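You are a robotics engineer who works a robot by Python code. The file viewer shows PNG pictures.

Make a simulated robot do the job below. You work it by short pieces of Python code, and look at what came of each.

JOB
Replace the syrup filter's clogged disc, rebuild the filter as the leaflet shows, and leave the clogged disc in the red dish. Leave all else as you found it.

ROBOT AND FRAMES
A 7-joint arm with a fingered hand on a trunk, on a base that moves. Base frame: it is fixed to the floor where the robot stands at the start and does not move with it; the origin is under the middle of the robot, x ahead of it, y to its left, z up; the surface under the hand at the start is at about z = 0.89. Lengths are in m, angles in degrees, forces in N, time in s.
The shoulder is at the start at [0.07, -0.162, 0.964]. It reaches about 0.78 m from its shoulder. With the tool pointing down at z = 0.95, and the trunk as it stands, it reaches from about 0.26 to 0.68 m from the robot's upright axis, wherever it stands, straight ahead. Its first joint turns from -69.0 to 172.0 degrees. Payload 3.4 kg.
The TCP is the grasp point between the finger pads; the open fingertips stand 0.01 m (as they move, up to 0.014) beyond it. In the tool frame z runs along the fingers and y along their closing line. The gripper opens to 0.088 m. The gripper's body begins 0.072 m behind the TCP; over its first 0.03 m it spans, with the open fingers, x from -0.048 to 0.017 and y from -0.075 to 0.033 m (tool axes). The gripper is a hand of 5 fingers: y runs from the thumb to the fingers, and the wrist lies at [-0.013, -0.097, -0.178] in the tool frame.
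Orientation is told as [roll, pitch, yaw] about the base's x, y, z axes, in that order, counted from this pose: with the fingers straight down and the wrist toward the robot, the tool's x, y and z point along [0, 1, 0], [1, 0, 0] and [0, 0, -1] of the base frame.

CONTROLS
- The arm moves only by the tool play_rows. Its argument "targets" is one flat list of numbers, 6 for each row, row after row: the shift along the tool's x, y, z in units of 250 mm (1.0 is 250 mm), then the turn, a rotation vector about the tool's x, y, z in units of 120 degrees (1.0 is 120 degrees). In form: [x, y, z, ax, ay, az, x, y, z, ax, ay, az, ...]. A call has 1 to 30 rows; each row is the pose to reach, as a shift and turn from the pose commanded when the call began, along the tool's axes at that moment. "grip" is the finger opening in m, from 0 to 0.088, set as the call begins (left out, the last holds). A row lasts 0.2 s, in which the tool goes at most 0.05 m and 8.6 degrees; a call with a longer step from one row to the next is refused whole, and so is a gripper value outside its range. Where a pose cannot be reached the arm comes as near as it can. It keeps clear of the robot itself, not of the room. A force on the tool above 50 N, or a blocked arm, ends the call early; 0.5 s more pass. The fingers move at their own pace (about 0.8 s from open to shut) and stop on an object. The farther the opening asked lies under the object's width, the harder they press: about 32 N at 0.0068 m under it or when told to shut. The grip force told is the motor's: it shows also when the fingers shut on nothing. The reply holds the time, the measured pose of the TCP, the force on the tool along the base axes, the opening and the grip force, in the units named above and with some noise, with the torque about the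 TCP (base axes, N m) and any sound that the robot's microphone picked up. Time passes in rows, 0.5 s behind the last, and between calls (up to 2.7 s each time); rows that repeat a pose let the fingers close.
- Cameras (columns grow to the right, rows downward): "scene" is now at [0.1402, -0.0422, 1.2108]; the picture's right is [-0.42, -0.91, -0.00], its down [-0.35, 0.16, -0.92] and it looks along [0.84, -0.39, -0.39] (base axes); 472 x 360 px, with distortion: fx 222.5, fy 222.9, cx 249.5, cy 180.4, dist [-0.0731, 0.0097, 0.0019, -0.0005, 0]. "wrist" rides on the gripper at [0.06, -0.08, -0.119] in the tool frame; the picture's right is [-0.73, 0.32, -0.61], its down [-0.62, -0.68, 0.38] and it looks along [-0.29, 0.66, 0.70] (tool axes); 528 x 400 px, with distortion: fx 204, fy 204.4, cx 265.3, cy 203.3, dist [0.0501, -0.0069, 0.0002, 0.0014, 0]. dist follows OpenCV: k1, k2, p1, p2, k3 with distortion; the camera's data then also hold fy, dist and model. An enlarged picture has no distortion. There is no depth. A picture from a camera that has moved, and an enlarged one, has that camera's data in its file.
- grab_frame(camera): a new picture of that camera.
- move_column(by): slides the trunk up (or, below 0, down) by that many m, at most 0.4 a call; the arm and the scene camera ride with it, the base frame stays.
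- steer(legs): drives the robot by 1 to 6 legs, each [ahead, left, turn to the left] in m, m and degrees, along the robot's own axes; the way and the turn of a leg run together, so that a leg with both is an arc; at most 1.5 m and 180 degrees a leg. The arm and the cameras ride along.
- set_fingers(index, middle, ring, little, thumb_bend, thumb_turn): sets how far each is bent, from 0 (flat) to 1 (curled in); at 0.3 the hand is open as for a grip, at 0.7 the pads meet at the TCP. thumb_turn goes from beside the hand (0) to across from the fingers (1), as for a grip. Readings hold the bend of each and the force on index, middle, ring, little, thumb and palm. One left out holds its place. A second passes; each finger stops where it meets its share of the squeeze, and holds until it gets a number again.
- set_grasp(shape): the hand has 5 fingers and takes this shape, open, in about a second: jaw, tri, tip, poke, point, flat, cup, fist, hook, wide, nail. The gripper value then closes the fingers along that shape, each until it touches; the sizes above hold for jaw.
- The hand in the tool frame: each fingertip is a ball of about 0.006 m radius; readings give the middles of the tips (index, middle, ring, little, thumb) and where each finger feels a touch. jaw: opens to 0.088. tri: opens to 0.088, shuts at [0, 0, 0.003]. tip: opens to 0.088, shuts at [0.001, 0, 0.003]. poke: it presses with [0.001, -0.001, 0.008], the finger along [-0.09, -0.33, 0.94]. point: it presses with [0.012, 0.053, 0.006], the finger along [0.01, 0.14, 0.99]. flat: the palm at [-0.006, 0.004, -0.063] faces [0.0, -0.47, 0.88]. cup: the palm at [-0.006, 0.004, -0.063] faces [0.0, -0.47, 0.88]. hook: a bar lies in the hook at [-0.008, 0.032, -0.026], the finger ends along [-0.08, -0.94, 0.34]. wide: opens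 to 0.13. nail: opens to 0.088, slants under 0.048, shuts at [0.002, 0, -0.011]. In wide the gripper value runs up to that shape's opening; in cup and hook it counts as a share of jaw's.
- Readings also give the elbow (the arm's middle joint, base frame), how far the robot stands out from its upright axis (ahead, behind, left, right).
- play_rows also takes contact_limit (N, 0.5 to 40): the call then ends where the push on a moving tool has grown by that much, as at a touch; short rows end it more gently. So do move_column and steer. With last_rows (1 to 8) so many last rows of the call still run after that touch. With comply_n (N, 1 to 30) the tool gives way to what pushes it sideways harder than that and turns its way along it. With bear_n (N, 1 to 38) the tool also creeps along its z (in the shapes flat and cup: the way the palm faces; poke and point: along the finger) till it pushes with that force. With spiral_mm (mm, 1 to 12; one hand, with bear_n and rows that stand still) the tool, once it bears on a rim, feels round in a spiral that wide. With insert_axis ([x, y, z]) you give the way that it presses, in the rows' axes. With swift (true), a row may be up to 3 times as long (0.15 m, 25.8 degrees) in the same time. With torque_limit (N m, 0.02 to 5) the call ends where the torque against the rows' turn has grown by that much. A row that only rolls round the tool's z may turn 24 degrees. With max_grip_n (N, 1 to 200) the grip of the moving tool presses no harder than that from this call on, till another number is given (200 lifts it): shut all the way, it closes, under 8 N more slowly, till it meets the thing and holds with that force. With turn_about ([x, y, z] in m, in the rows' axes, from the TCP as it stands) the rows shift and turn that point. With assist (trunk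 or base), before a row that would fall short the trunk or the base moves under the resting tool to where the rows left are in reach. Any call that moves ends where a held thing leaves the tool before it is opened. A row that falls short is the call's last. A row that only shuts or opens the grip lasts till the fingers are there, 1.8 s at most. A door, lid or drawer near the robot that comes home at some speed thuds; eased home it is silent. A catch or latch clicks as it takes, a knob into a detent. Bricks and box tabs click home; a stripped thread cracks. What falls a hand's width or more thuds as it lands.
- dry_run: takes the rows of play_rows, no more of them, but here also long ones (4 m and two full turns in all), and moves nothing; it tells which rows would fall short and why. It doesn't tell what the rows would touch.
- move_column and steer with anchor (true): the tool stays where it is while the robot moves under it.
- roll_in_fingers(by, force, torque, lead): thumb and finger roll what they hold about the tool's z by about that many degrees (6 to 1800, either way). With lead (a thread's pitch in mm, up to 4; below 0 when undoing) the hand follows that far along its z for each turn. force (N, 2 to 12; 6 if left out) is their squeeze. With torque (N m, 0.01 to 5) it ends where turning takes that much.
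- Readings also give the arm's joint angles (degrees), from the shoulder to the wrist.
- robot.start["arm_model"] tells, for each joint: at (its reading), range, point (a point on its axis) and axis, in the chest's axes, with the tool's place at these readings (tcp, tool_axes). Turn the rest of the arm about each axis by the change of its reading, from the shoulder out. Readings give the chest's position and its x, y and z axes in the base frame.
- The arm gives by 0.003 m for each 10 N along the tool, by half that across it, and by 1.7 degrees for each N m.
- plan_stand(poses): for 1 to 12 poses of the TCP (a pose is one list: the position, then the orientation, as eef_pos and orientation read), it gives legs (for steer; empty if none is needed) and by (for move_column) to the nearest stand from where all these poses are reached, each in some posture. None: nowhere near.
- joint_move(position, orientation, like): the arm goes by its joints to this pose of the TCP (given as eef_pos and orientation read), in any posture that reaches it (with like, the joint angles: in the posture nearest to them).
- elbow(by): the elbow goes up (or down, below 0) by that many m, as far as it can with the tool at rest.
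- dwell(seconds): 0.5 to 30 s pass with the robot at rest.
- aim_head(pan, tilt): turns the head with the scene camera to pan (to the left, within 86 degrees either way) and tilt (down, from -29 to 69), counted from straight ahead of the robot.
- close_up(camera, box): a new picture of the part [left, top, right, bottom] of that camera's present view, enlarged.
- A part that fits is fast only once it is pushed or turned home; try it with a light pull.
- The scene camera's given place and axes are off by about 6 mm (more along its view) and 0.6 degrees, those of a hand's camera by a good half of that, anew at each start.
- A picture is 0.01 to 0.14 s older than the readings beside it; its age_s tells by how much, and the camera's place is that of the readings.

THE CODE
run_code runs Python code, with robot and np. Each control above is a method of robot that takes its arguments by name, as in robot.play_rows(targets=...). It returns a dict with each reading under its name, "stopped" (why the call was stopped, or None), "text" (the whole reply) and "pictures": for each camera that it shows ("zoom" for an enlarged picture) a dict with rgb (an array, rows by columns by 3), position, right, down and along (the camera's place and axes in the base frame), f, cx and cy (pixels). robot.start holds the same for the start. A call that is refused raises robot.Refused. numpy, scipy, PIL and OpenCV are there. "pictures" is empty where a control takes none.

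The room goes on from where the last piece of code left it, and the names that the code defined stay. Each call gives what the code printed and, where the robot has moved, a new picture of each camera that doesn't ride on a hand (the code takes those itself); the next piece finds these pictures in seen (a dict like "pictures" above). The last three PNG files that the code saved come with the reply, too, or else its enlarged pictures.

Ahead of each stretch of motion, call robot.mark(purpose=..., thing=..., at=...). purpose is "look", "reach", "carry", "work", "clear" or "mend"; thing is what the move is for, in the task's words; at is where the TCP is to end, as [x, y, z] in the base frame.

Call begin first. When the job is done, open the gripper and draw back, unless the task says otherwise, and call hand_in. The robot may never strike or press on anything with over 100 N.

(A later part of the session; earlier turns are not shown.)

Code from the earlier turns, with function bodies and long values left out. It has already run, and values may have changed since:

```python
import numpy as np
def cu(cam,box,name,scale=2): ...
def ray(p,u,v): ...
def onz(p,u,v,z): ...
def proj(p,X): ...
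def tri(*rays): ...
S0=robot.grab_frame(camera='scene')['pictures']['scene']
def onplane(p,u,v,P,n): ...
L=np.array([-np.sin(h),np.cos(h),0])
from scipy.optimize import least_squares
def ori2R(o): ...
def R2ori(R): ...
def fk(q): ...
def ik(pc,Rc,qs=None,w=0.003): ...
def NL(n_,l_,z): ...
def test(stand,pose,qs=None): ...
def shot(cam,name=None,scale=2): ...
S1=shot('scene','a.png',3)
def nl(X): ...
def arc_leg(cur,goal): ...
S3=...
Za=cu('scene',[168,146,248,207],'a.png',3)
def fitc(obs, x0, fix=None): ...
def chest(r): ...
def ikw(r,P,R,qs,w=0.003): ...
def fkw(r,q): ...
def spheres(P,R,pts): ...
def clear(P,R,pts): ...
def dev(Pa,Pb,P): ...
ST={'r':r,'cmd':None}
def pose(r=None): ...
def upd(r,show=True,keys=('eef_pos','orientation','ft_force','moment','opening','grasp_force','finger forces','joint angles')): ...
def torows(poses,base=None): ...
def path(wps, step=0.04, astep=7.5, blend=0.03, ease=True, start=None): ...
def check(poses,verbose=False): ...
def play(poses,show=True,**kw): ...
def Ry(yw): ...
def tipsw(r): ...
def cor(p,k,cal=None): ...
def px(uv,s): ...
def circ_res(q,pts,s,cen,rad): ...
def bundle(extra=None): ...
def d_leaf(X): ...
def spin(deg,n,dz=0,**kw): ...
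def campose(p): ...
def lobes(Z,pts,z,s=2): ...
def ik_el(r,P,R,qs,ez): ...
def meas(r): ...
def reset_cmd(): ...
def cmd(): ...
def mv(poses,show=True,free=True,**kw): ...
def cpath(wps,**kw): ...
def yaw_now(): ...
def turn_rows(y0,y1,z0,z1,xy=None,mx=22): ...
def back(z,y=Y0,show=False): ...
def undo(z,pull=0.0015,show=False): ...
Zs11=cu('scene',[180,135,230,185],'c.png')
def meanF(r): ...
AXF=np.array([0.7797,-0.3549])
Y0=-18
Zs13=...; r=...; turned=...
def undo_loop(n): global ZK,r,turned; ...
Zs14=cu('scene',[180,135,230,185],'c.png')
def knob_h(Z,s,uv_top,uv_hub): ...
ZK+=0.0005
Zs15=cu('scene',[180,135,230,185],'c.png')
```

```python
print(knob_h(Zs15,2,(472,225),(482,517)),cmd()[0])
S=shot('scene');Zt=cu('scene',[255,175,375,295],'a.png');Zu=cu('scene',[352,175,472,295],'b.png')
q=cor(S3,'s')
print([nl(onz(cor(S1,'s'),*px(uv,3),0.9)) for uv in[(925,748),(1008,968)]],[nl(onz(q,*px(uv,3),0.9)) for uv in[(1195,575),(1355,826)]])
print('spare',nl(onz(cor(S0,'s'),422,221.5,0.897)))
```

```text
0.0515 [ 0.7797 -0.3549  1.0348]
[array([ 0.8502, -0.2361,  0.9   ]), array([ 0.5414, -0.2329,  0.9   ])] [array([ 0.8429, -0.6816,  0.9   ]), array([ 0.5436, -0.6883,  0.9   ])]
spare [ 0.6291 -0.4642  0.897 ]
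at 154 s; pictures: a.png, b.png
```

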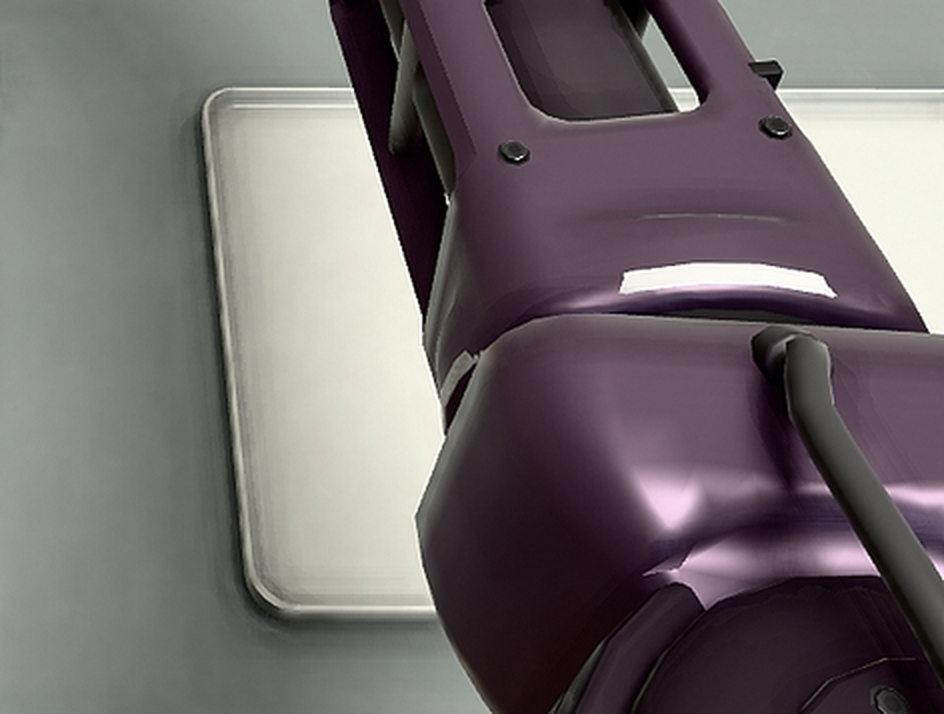

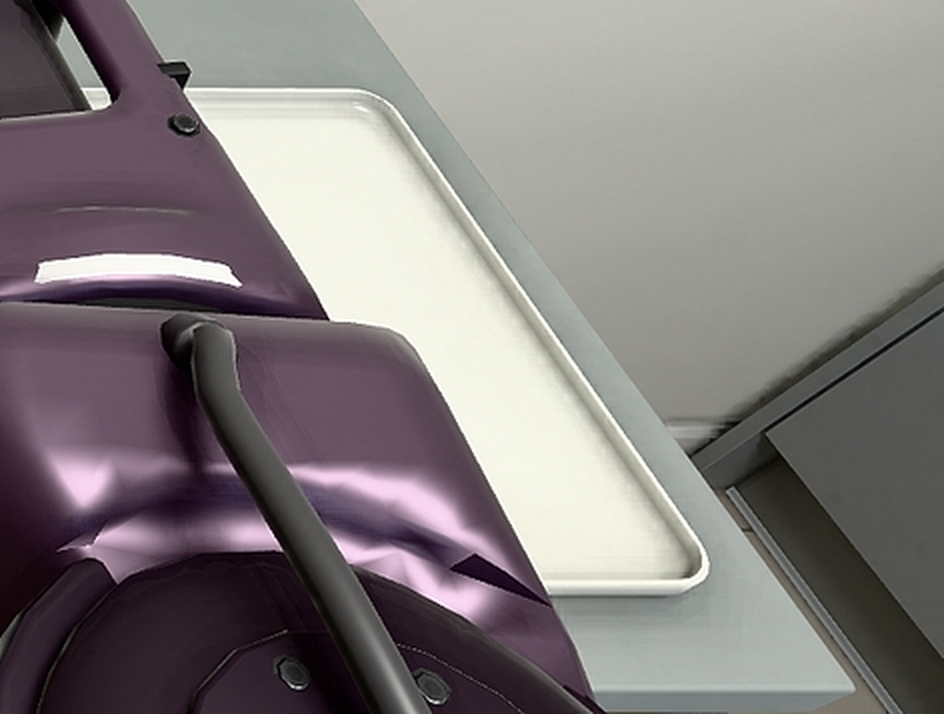

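```python
def mark(p,t,X): robot.mark(purpose=p,thing=t,at=[float(x) for x in X])
P_nut=NL(0.795,-0.285,0)
mark('carry','filter nut',P_nut+[0,0,0.918])
P,R=cmd()
ps=cpath([(P+[0,0,0.022],R)],step=0.012,ease=False)
ps+=path([(P+[0,0,0.04],R),(NL(0.84,-0.12,1.07),Ry(92)),(P_nut+[0,0,0.98],Ry(75)),(P_nut+[0,0,0.930],Ry(75))],start=ps[-1],step=0.04,blend=0.025)
check(ps)
r=mv(ps)
W16=shot('wrist','a.png');Zs16=cu('scene',[250,150,330,230],'b.png')
```

```text
rows 13 leaflet (np.float64(0.129), 'cam') wall (np.float64(0.091), 'fore') ik err 0.0001 q end [ 59.  96. -88.  86. 135. -39. -68.]
t 158.2 stopped: None NL [ 0.7959 -0.2844  0.931 ]
  eef_pos [0.6215, -0.5728, 0.931] | orientation [0.2, 0.1, 52.0] | ft_force [0.6, -0.1, -1.3] | moment [0.01, 0.0, 0.02] | opening 0.0304 | grasp_force 14.0 | finger forces [12.8, 0.0, 0.0, 0.0, 12.6, 0.0] | joint angles [82.7, 96.0, -108.4, 86.0, 129.6, -41.2, -64.3]
  >> touch: [[-0.0005, 0.0181, 0.0031], -, -, -, [0.0017, -0.0195, 0.003]]
  >> joints allow a turn about the tool's z of: [20.0, -50.0]
at 158 s; pictures: scene, a.png, b.png
```

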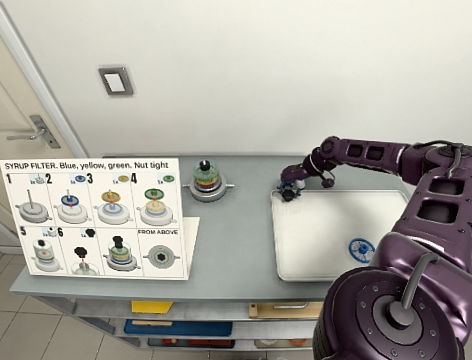

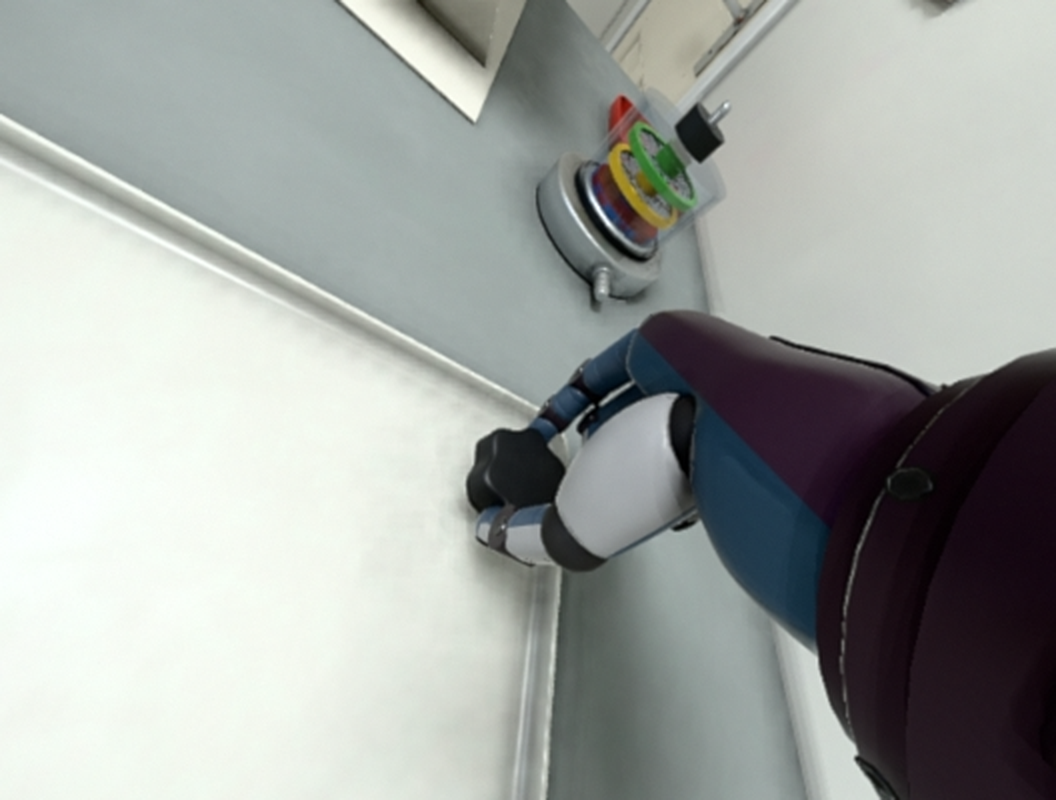

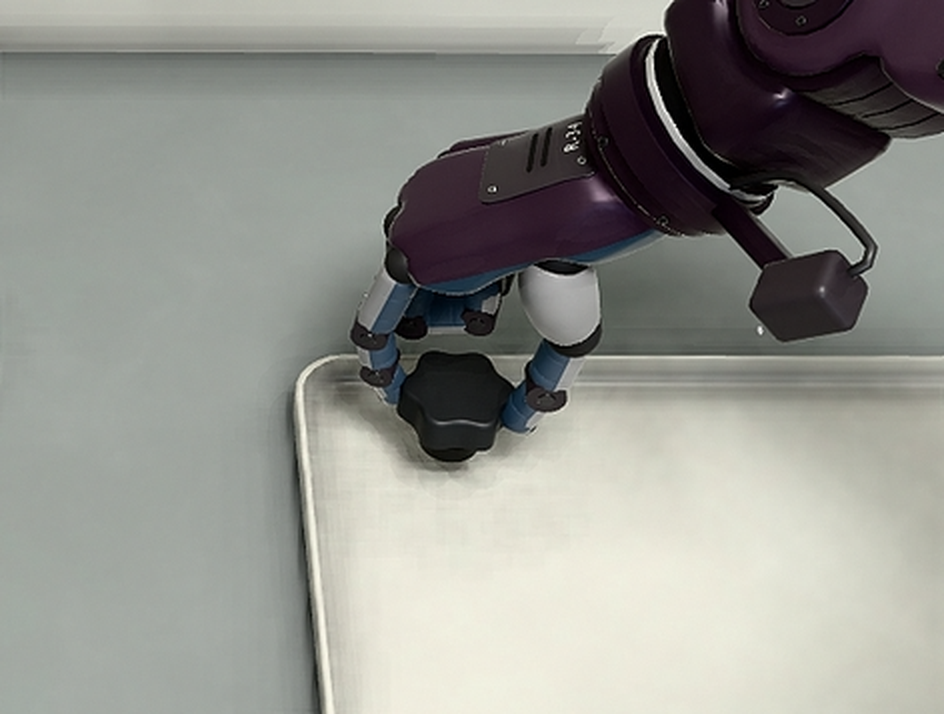

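```python
Zf16=cu('wrist',[245,40,395,155],'a.png',3)
Zsp=cu('scene',[337,230,387,270],'b.png')
Zs16f=cu('scene',[178,150,238,205],'c.png')
def down(dz,lim=2,step=0.003,show=True,**kw):
    P,R=cmd();n=int(np.ceil(dz/step))
    return mv([(P-[0,0,dz*i/n],R) for i in range(1,n+1)],contact_limit=lim,show=show,**kw)
r=down(0.02)
```

```text
t 159.9 stopped: stopped in row 6: the force on the tool changed by as much as was asked; the commanded pose now lies on the row's line, as far along as the tool got NL [ 0.7947 -0.285   0.9174]
  eef_pos [0.6202, -0.5729, 0.9174] | orientation [0.2, 0.1, 52.0] | ft_force [0.7, 0.1, -0.1] | moment [-0.01, 0.01, -0.01] | opening 0.0304 | grasp_force 13.9 | finger forces [13.2, 0.0, 0.0, 0.0, 13.2, 0.0] | joint angles [81.6, 94.9, -110.2, 85.0, 132.4, -39.1, -67.1]
  >> touch: [[-0.0003, 0.0179, 0.0033], -, -, -, [0.0009, -0.0186, 0.0028]]
  >> joints allow a turn about the tool's z of: [20.0, -50.0]
  >> stopped in row 6: the force on the tool changed by as much as was asked; the commanded pose now lies on the row's line, as far along as the tool got
at 160 s; pictures: scene, a.png, b.png, c.png
```

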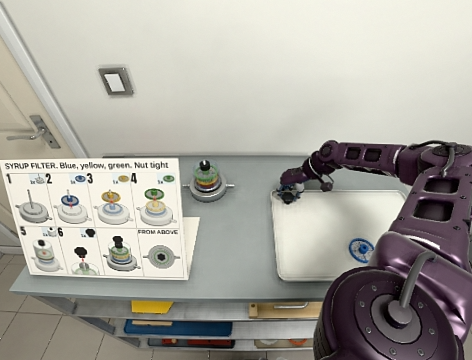

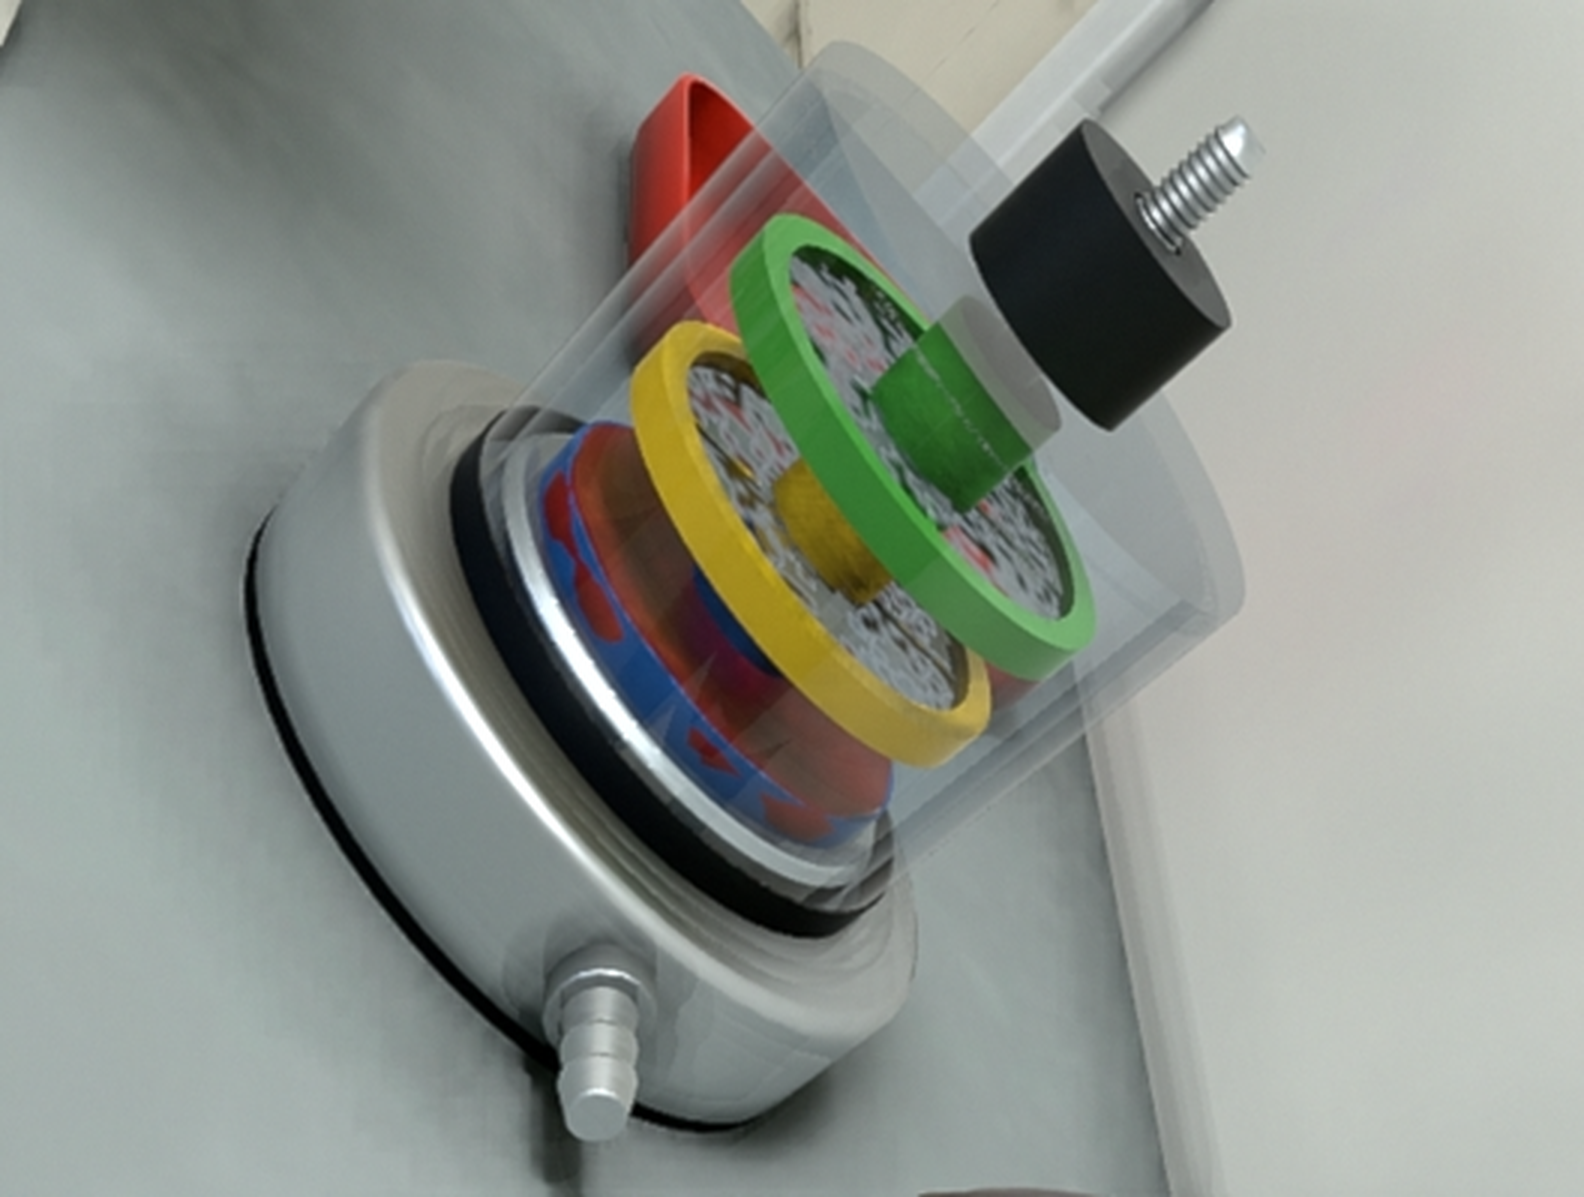

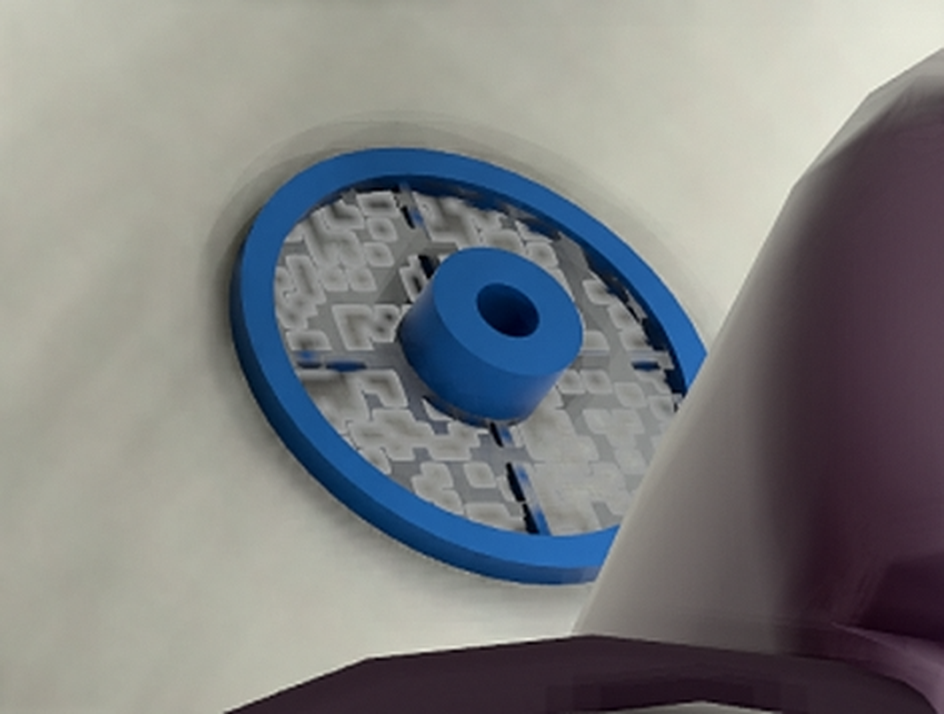

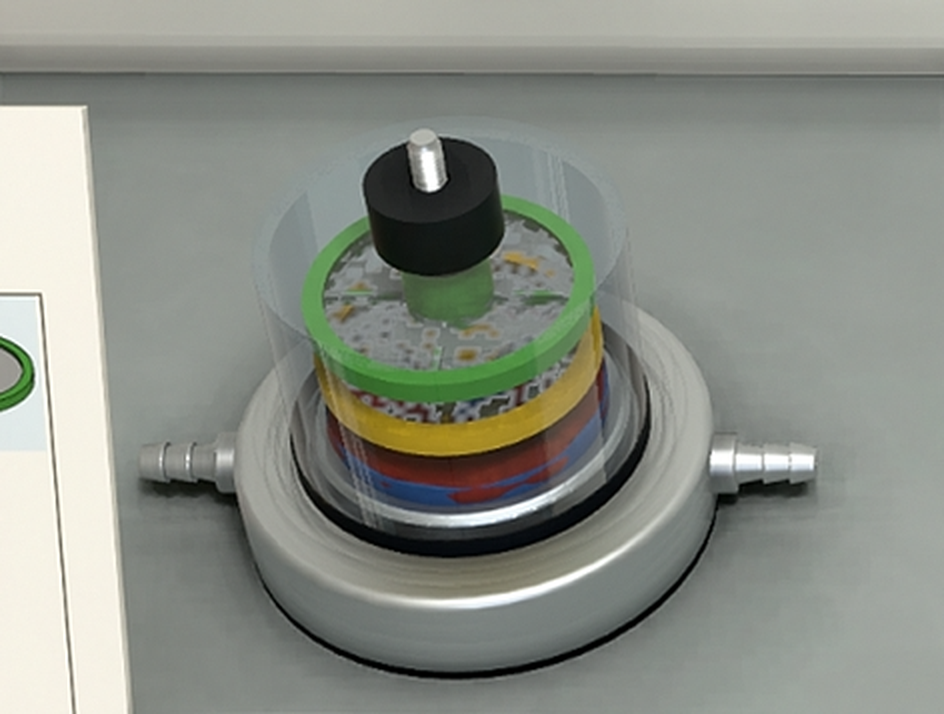

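```python
Z_NUT_TRAY=cmd()[0][2];NUT_POSE=cmd();print(NUT_POSE[0])
def fit_on_axis(Z,k,s,circles,ax=None,free_ax=False):
    q=cor(Z,k);names=list(circles);ax0=AXF if ax is None else ax
    def f(v):
        a=ax0+v[:2]
        res=[circ_res(q,circles[n][2],s,np.r_[a,v[2+2*i+1]],v[2+2*i]) for i,n in enumerate(names)]
        res.append(v[:2]/0.0007)
        return np.concatenate(res)
    s_=least_squares(f,np.r_[0,0,np.ravel([circles[n][:2] for n in names])],x_scale=0.003)
    print('axis',ax0+s_.x[:2],'rms',s_.fun.std())
    for i,n in enumerate(names): print(' ',n,s_.x[2+2*i:4+2*i])
fit_on_axis(Zf16,'w',3,dict(
 hubt=(.015,1.0,[(1087,119),(1135,150),(1200,240),(1230,318),(1160,268),(1105,195)]),
 hubb=(.015,.985,[(970,245),(990,305),(1045,380),(1105,430)]),
 ghubt=(.011,.98,[(930,325),(955,370),(1000,425),(1030,447)]),
 ghubb=(.011,.965,[(872,400),(895,450),(930,492),(962,511)]),
 gtop=(.036,.968,[(785,213),(765,240),(790,330),(870,470),(960,590),(1040,642),(1090,635),(1090,580),(860,250)]),
 gbot=(.036,.962,[(730,285),(755,370),(830,495),(930,620),(1020,679)]),
 ytop=(.036,.95,[(690,320),(662,350),(690,440),(780,585),(870,695),(950,735),(990,705)]),
 ybot=(.036,.943,[(632,395),(665,490),(750,620),(840,725),(920,767)]),
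 bbot=(.036,.924,[(540,500),(570,590),(650,710),(740,805),(810,845)]),
 bowlb=(.046,.918,[(450,500),(480,610),(570,750),(690,875),(800,937)]),
 baseb=(.06,.889,[(245,600),(280,730),(370,890),(480,1020),(700,1132)])))
X,e=tri(ray(cor(Zf16,'w'),*px((1246,135),3)),ray(cor(Zs16f,'s'),*px((423,137),2)));print('rod tip',X,e)
q=cor(Zsp,'s');print('spare',nl(onz(q,*px((507,310),2),0.910)))
print([np.linalg.norm(onz(q,*px(a,2),0.910)-onz(q,*px(b,2),0.910)) for a,b in[((476,303),(538,318)),((433,295),(582,328))]])
```

```text
[ 0.6206 -0.5725  0.9176]
axis [ 0.7802 -0.3554] rms 0.9728672926928136
  hubt [0.0169 1.0007]
  hubb [0.0151 0.9836]
  ghubt [0.0132 0.9761]
  ghubb [0.0103 0.964 ]
  gtop [0.0359 0.9668]
  gbot [0.0357 0.961 ]
  ytop [0.0356 0.9494]
  ybot [0.037  0.9444]
  bbot [0.0375 0.927 ]
  bowlb [0.0472 0.9188]
  baseb [0.0612 0.8893]
rod tip [ 0.781  -0.3545  1.0134] [0.0003478973956436388, 0.000347897395643744]
spare [ 0.6207 -0.4729  0.91  ]
[np.float64(0.009128787596535579), np.float64(0.021987445722898687)]
at 160 s; pictures: none, as the robot has not moved
```

```python
AXF=np.array([0.7802,-0.3548])
P,R=cmd()
mark('clear','filter nut',P+[0,0,0.03])
r=mv([(P,R)],grip=0.055,show=False)
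mark('reach','clear bowl',np.r_[AXF,1.05])
ps=cpath([(P+[0,0,0.05],R),(NL(0.82,-0.19,1.05),Ry(75)),(np.r_[AXF+[-0.005,-0.015],1.065],Ry(75)),(np.r_[AXF,1.05],Ry(75))],step=0.045,blend=0.025)
check(ps)
r=mv(ps,show=False)
r=upd(robot.set_grasp(shape='tri'));print(r['fingertips'])
W17=shot('wrist','a.png');Z17=cu('wrist',[150,170,330,306],'b.png',3);Zs17=cu('scene',[165,105,325,225],'c.png')
```

```text
rows 10 leaflet (np.float64(0.079), 'cam') wall (np.float64(0.115), 'fing') ik err 0.0 q end [ 87.  58. -85.  67. 103. -57. -26.]
t 165.3 stopped: None NL [ 0.8575 -0.0225  1.0494]
  eef_pos [0.7805, -0.3558, 1.0494] | orientation [-0.3, 0.0, 52.1] | ft_force [0.2, -0.6, 0.7] | moment [0.01, 0.0, 0.03] | opening 0.0822 | grasp_force 0.0 | finger forces [0.1, 0.0, 0.0, 0.0, 0.0, 0.1] | joint angles [89.5, 58.6, -89.9, 67.3, 105.1, -55.6, -26.6]
[[0.0069, 0.0495, 0.0028], [-0.0072, 0.047, 0.0044], [-0.0207, -0.007, -0.0473], [-0.0297, -0.0075, -0.0519], [-0.0004, -0.0493, 0.0008]]
at 165 s; pictures: scene, a.png, b.png, c.png
```

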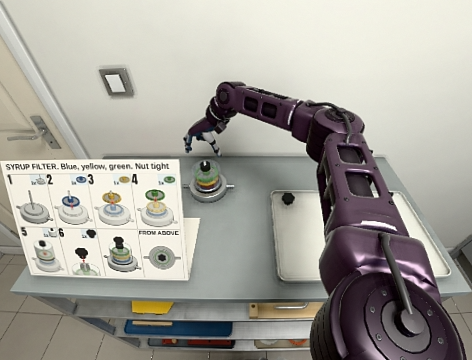

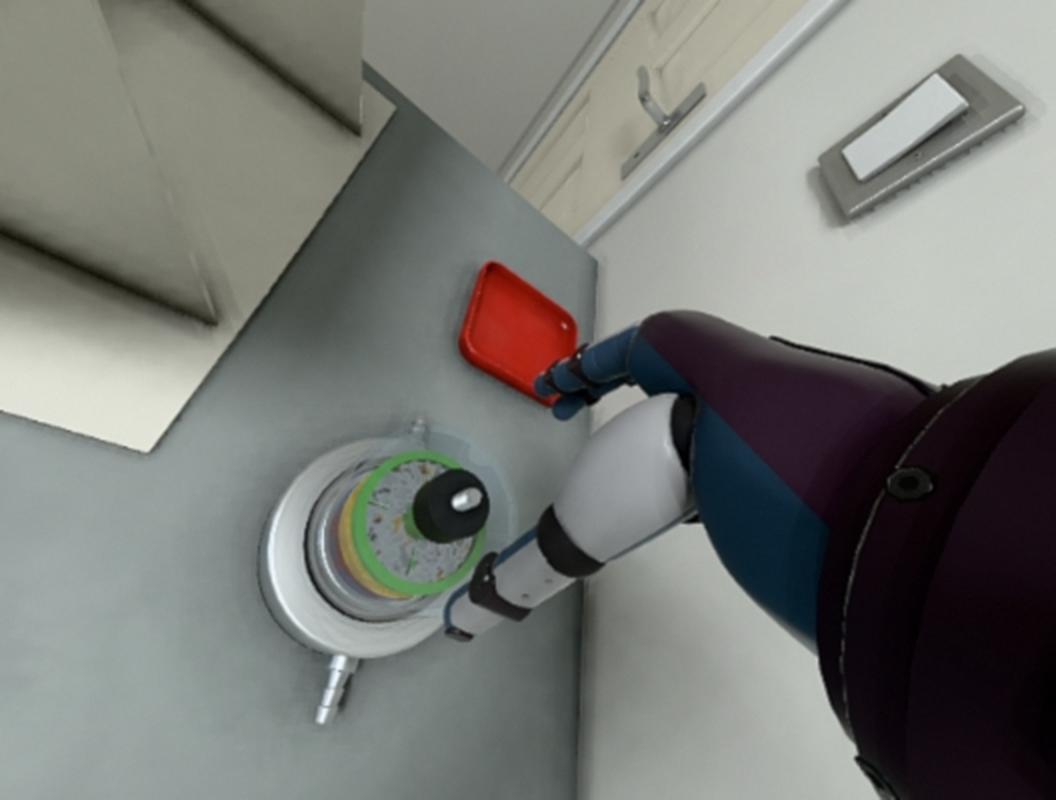

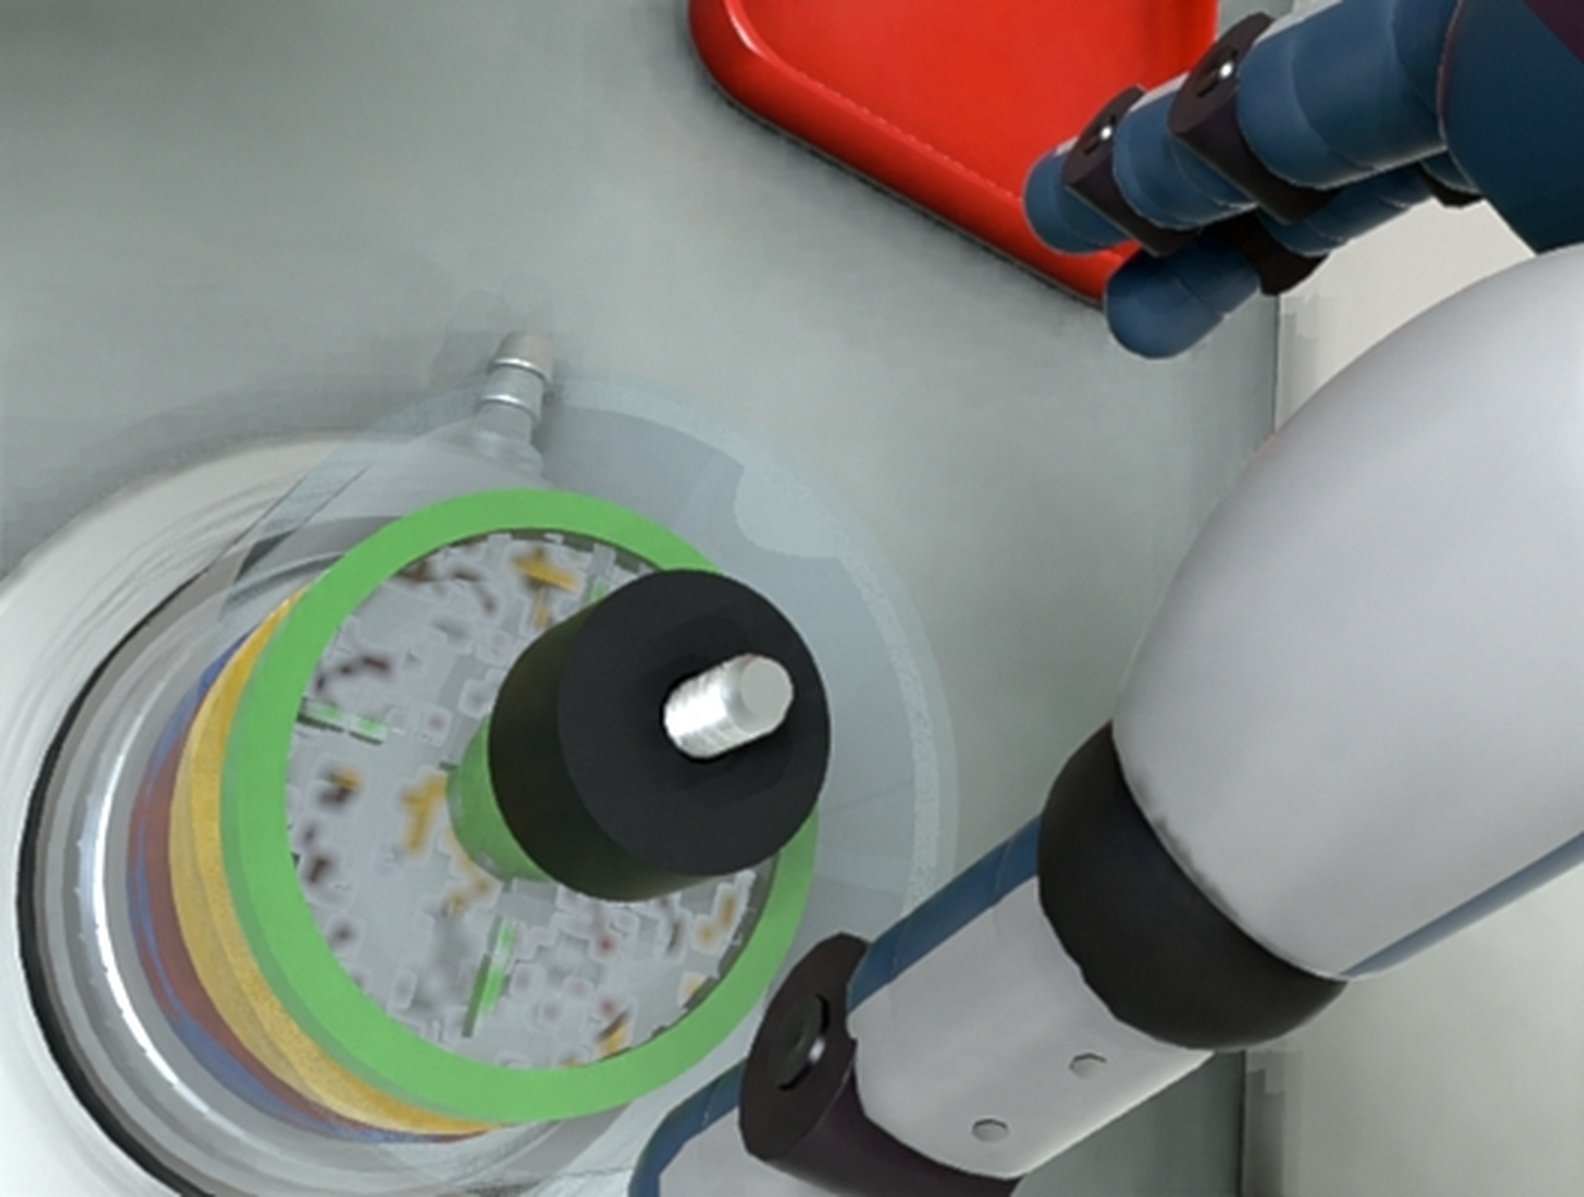

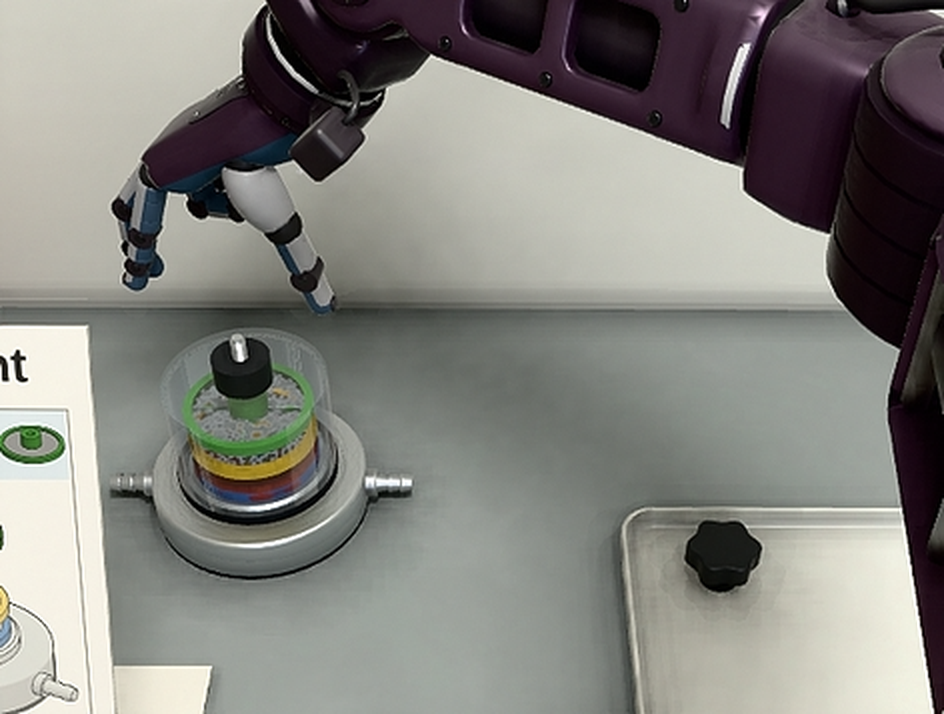

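```python
def tool_ray(Z,uv,s):
    # ray in the tool frame (free of pose noise)
    P,R=campose(Z);o,d=ray(cor(Z,'w'),*px(uv,s));return R.T@(o-P),R.T@d
def wpt(Z,uv,s,z,ps=None):
    P,R=cmd() if ps is None else ps
    o,d=tool_ray(Z,uv,s);o=P+R@o;d=R@d;return o+d*(z-o[2])/d[2]
print('tip',wpt(Z17,(765,691),3,1.0145),'hub',wpt(Z17,(694,722),3,1.001),cmd()[0],ST['cmd'][2])
mark('reach','clear bowl',np.r_[AXF,0.997])
ps=cpath([(np.r_[AXF,0.997],Ry(75))],step=0.022)
r=mv(ps,grip=0.05)
P,R=cmd()
r=mv([(P,R)]*2,grip=0.0,max_grip_n=18,free=False);print(r['fingertips'])
Z18=cu('wrist',[190,160,330,310],'a.png');Zs18=cu('scene',[180,140,230,190],'b.png')
```

```text
tip [ 0.7804 -0.3542  1.0145] hub [ 0.7799 -0.3542  1.001 ] [ 0.7806 -0.355   1.05  ] 0.34954660514595154
t 166.7 stopped: None NL [ 0.8566 -0.023   0.9969]
  eef_pos [0.7795, -0.3559, 0.9969] | orientation [-0.3, 0.0, 52.1] | ft_force [0.0, 0.3, 0.2] | moment [-0.02, 0.03, 0.0] | opening 0.0487 | grasp_force 0.0 | finger forces [0.0, 0.0, 0.0, 0.0, 0.0, 0.0] | joint angles [82.2, 58.0, -89.1, 66.2, 105.5, -49.5, -29.4]
  >> joints allow a turn about the tool's z of: [130.0, -30.0]
t 168.8 stopped: None NL [ 0.8566 -0.0225  0.9971]
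  eef_pos [0.7797, -0.3554, 0.9971] | orientation [-0.3, 0.0, 52.1] | ft_force [-0.5, 1.5, -0.7] | moment [0.01, -0.04, -0.01] | opening 0.021 | grasp_force 18.0 | finger forces [7.4, 9.5, 0.0, 0.0, 16.4, 0.0] | joint angles [82.2, 58.0, -89.1, 66.2, 105.5, -49.4, -29.5]
  >> mean force: [0.16, 0.84, 0.24]
  >> touch: [[0.0063, 0.0145, 0.0027], [-0.0073, 0.0146, 0.0031], -, -, [0.0002, -0.0156, 0.0016]]
  >> joints allow a turn about the tool's z of: [130.0, -30.0]
[[0.0078, 0.0164, 0.0029], [-0.0078, 0.017, 0.0028], [-0.0211, -0.0061, -0.052], [-0.0298, -0.0067, -0.0568], [0.0009, -0.0195, 0.0021]]
at 169 s; pictures: scene, a.png, b.png
```

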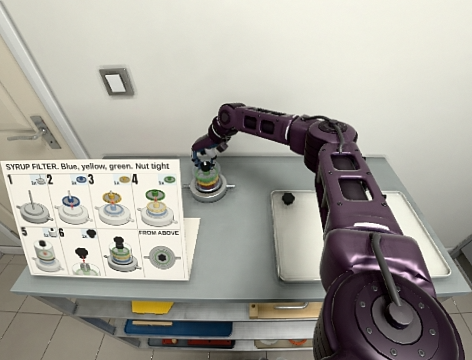

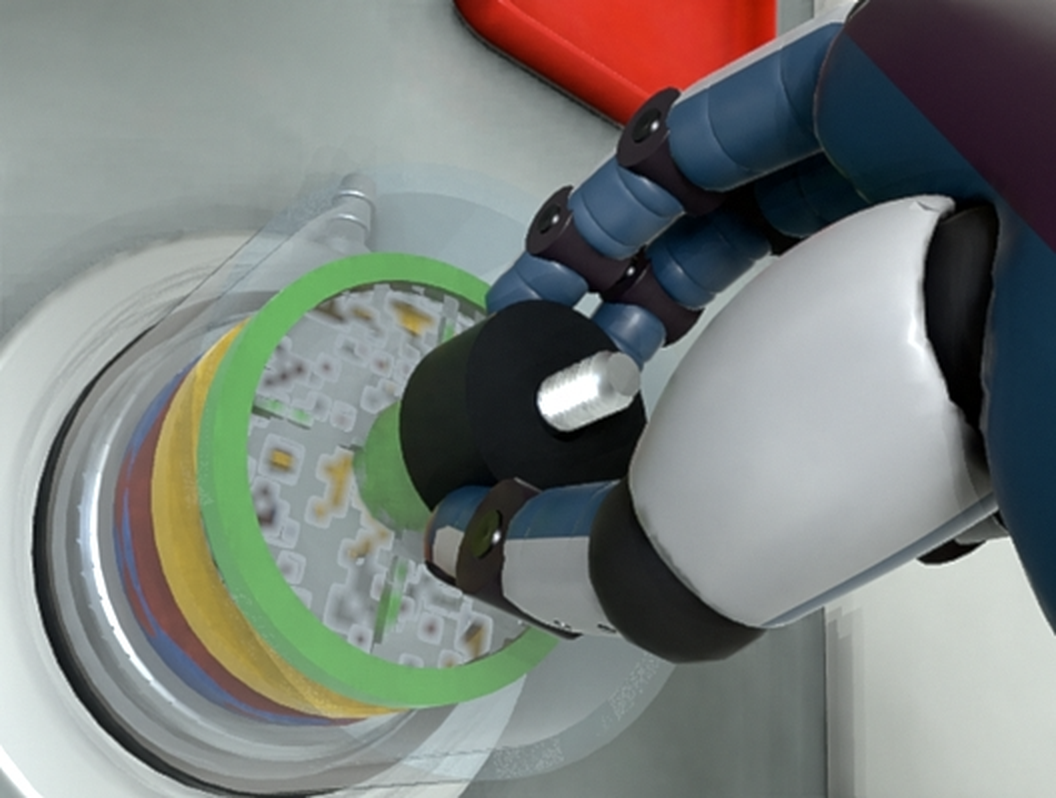

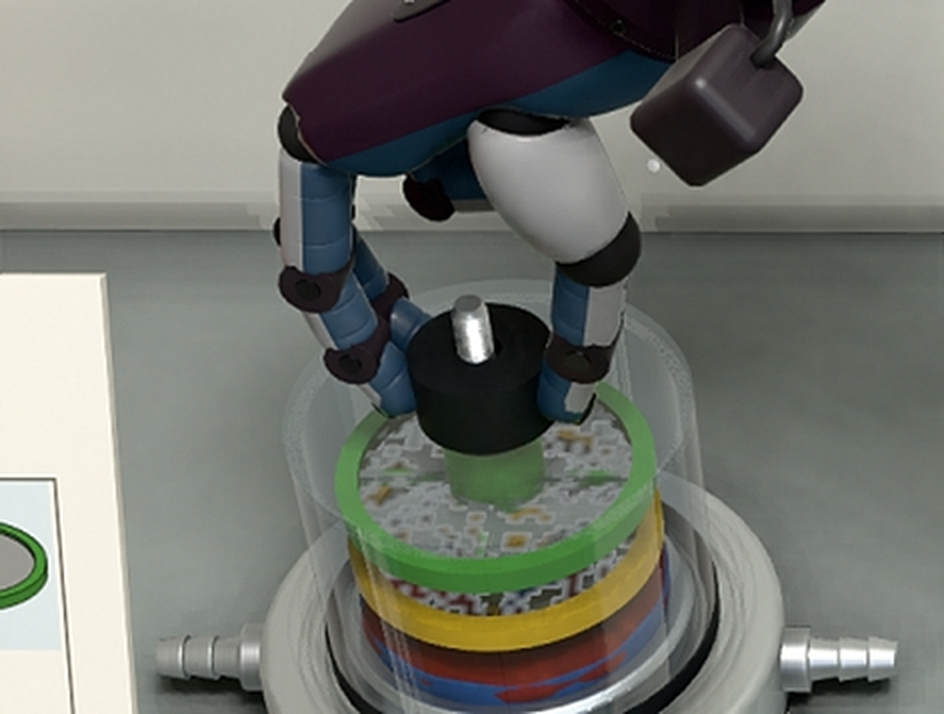

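```python
BOWL_ON=cmd();ZB0=Z18
P_bowl=NL(0.775,-0.41,0)
mark('carry','clear bowl',P_bowl+[0,0,0.971])
P,R=cmd()
r=mv([(P+[0,0,0.005*i],R) for i in range(1,8)],contact_limit=8,free=False)
Z19=cu('wrist',[190,160,330,310],'a.png');Zs19=cu('scene',[170,130,240,200],'b.png')
```

```text
t 170.8 stopped: None NL [ 0.8564 -0.021   1.0311]
  eef_pos [0.7801, -0.354, 1.0311] | orientation [-0.4, 0.1, 52.1] | ft_force [0.5, -0.1, -1.3] | moment [0.0, 0.01, -0.01] | opening 0.0199 | grasp_force 18.1 | finger forces [7.4, 8.9, 0.0, 0.0, 17.0, 0.0] | joint angles [86.1, 58.6, -87.9, 67.3, 104.1, -54.0, -27.1]
  >> touch: [[0.0064, 0.0127, 0.0037], [-0.0071, 0.0125, 0.0029], -, -, [-0.0003, -0.0149, 0.003]]
  >> joints allow a turn about the tool's z of: [120.0, -30.0]
at 171 s; pictures: scene, a.png, b.png
```

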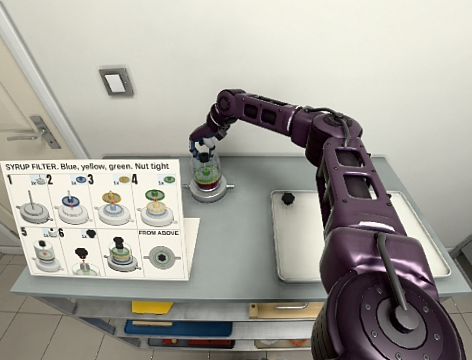

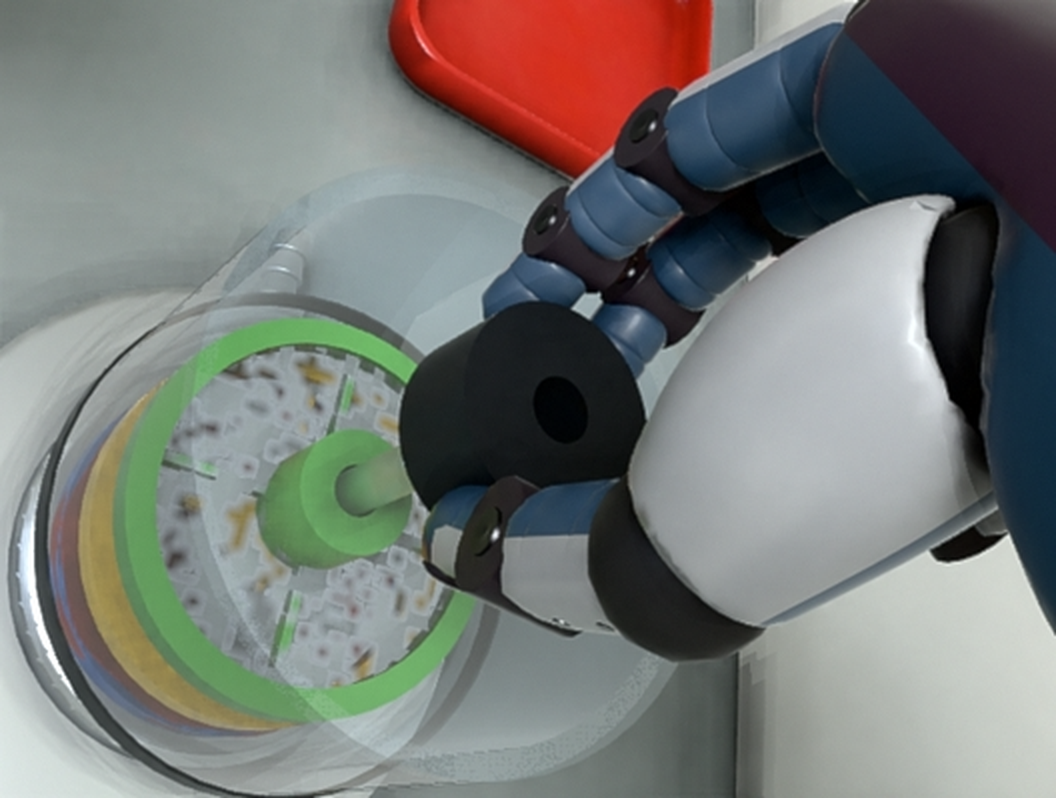

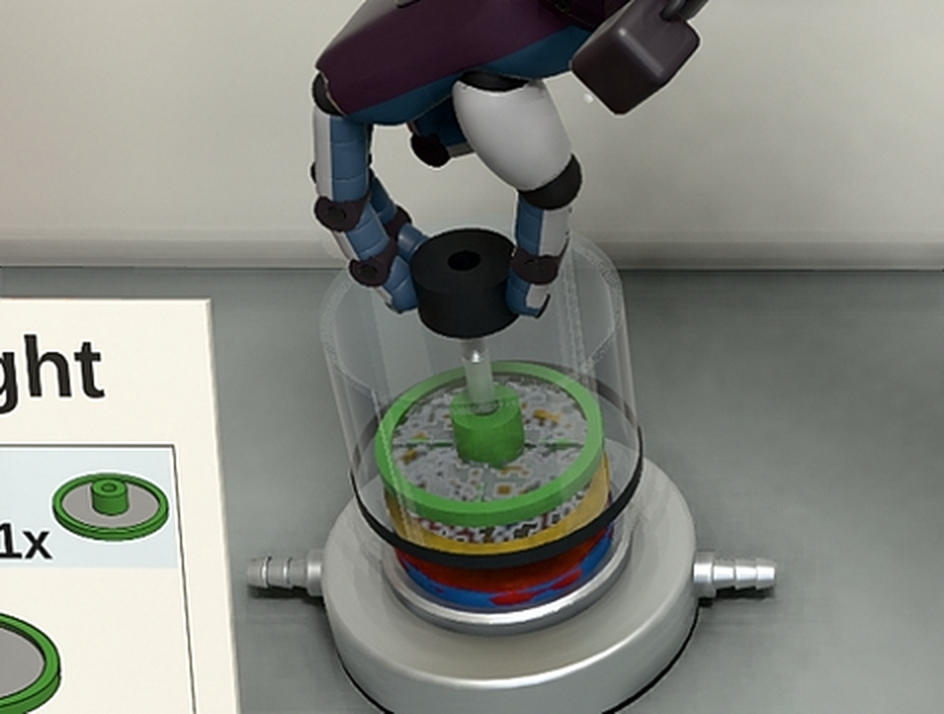

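```python
P,R=cmd()
ps=cpath([(np.r_[P[:2],1.100],R)],step=0.02,ease=False)
ps+=path([(np.r_[P[:2],1.122],R),(NL(0.83,-0.13,1.122),Ry(75)),(P_bowl+L*0.02+[0,0,1.05],Ry(70)),(P_bowl+[0,0,1.01],Ry(70)),(P_bowl+[0,0,0.981],Ry(70))],start=ps[-1],step=0.035,blend=0.015)
check(ps)
r=mv(ps)
Z20=cu('wrist',[150,140,350,340],'a.png')
r=down(0.018)
Zs20=cu('scene',[265,140,385,240],'b.png')
```

```text
rows 20 leaflet (np.float64(0.079), 'cam') wall (np.float64(0.115), 'fing') ik err 0.0001 q end [  86.  112. -103.   82.  131.  -57.  -72.]
t 175.9 stopped: None NL [ 0.7723 -0.4101  0.9811]
  eef_pos [0.5507, -0.6793, 0.9811] | orientation [0.1, 0.0, 47.2] | ft_force [0.1, 0.2, -0.9] | moment [0.01, 0.0, 0.0] | opening 0.0196 | grasp_force 18.5 | finger forces [8.4, 9.2, 0.0, 0.1, 17.1, 0.0] | joint angles [96.7, 113.4, -106.2, 82.9, 122.9, -61.3, -67.3]
  >> touch: [[0.0058, 0.0128, 0.0042], [-0.0076, 0.0135, 0.0029], -, -, [-0.0001, -0.0153, 0.0023]]
  >> joints allow a turn about the tool's z of: [40.0, -30.0]
t 177.4 stopped: stopped in row 5: the force on the tool changed by as much as was asked; the commanded pose now lies on the row's line, as far along as the tool got NL [ 0.7736 -0.4105  0.9726]
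  eef_pos [0.5517, -0.6801, 0.9726] | orientation [0.1, -0.1, 47.2] | ft_force [-0.4, -0.2, -0.5] | moment [-0.02, -0.01, -0.03] | opening 0.0195 | grasp_force 18.1 | finger forces [10.6, 9.9, 0.1, 0.1, 18.0, 0.1] | joint angles [97.1, 113.1, -108.4, 82.3, 123.7, -59.9, -68.6]
  >> touch: [[0.0045, 0.0126, 0.0035], [-0.0065, 0.0133, 0.0026], -, -, [-0.0008, -0.0161, 0.0032]]
  >> joints allow a turn about the tool's z of: [40.0, -30.0]
  >> stopped in row 5: the force on the tool changed by as much as was asked; the commanded pose now lies on the row's line, as far along as the tool got
at 177 s; pictures: scene, a.png, b.png
```

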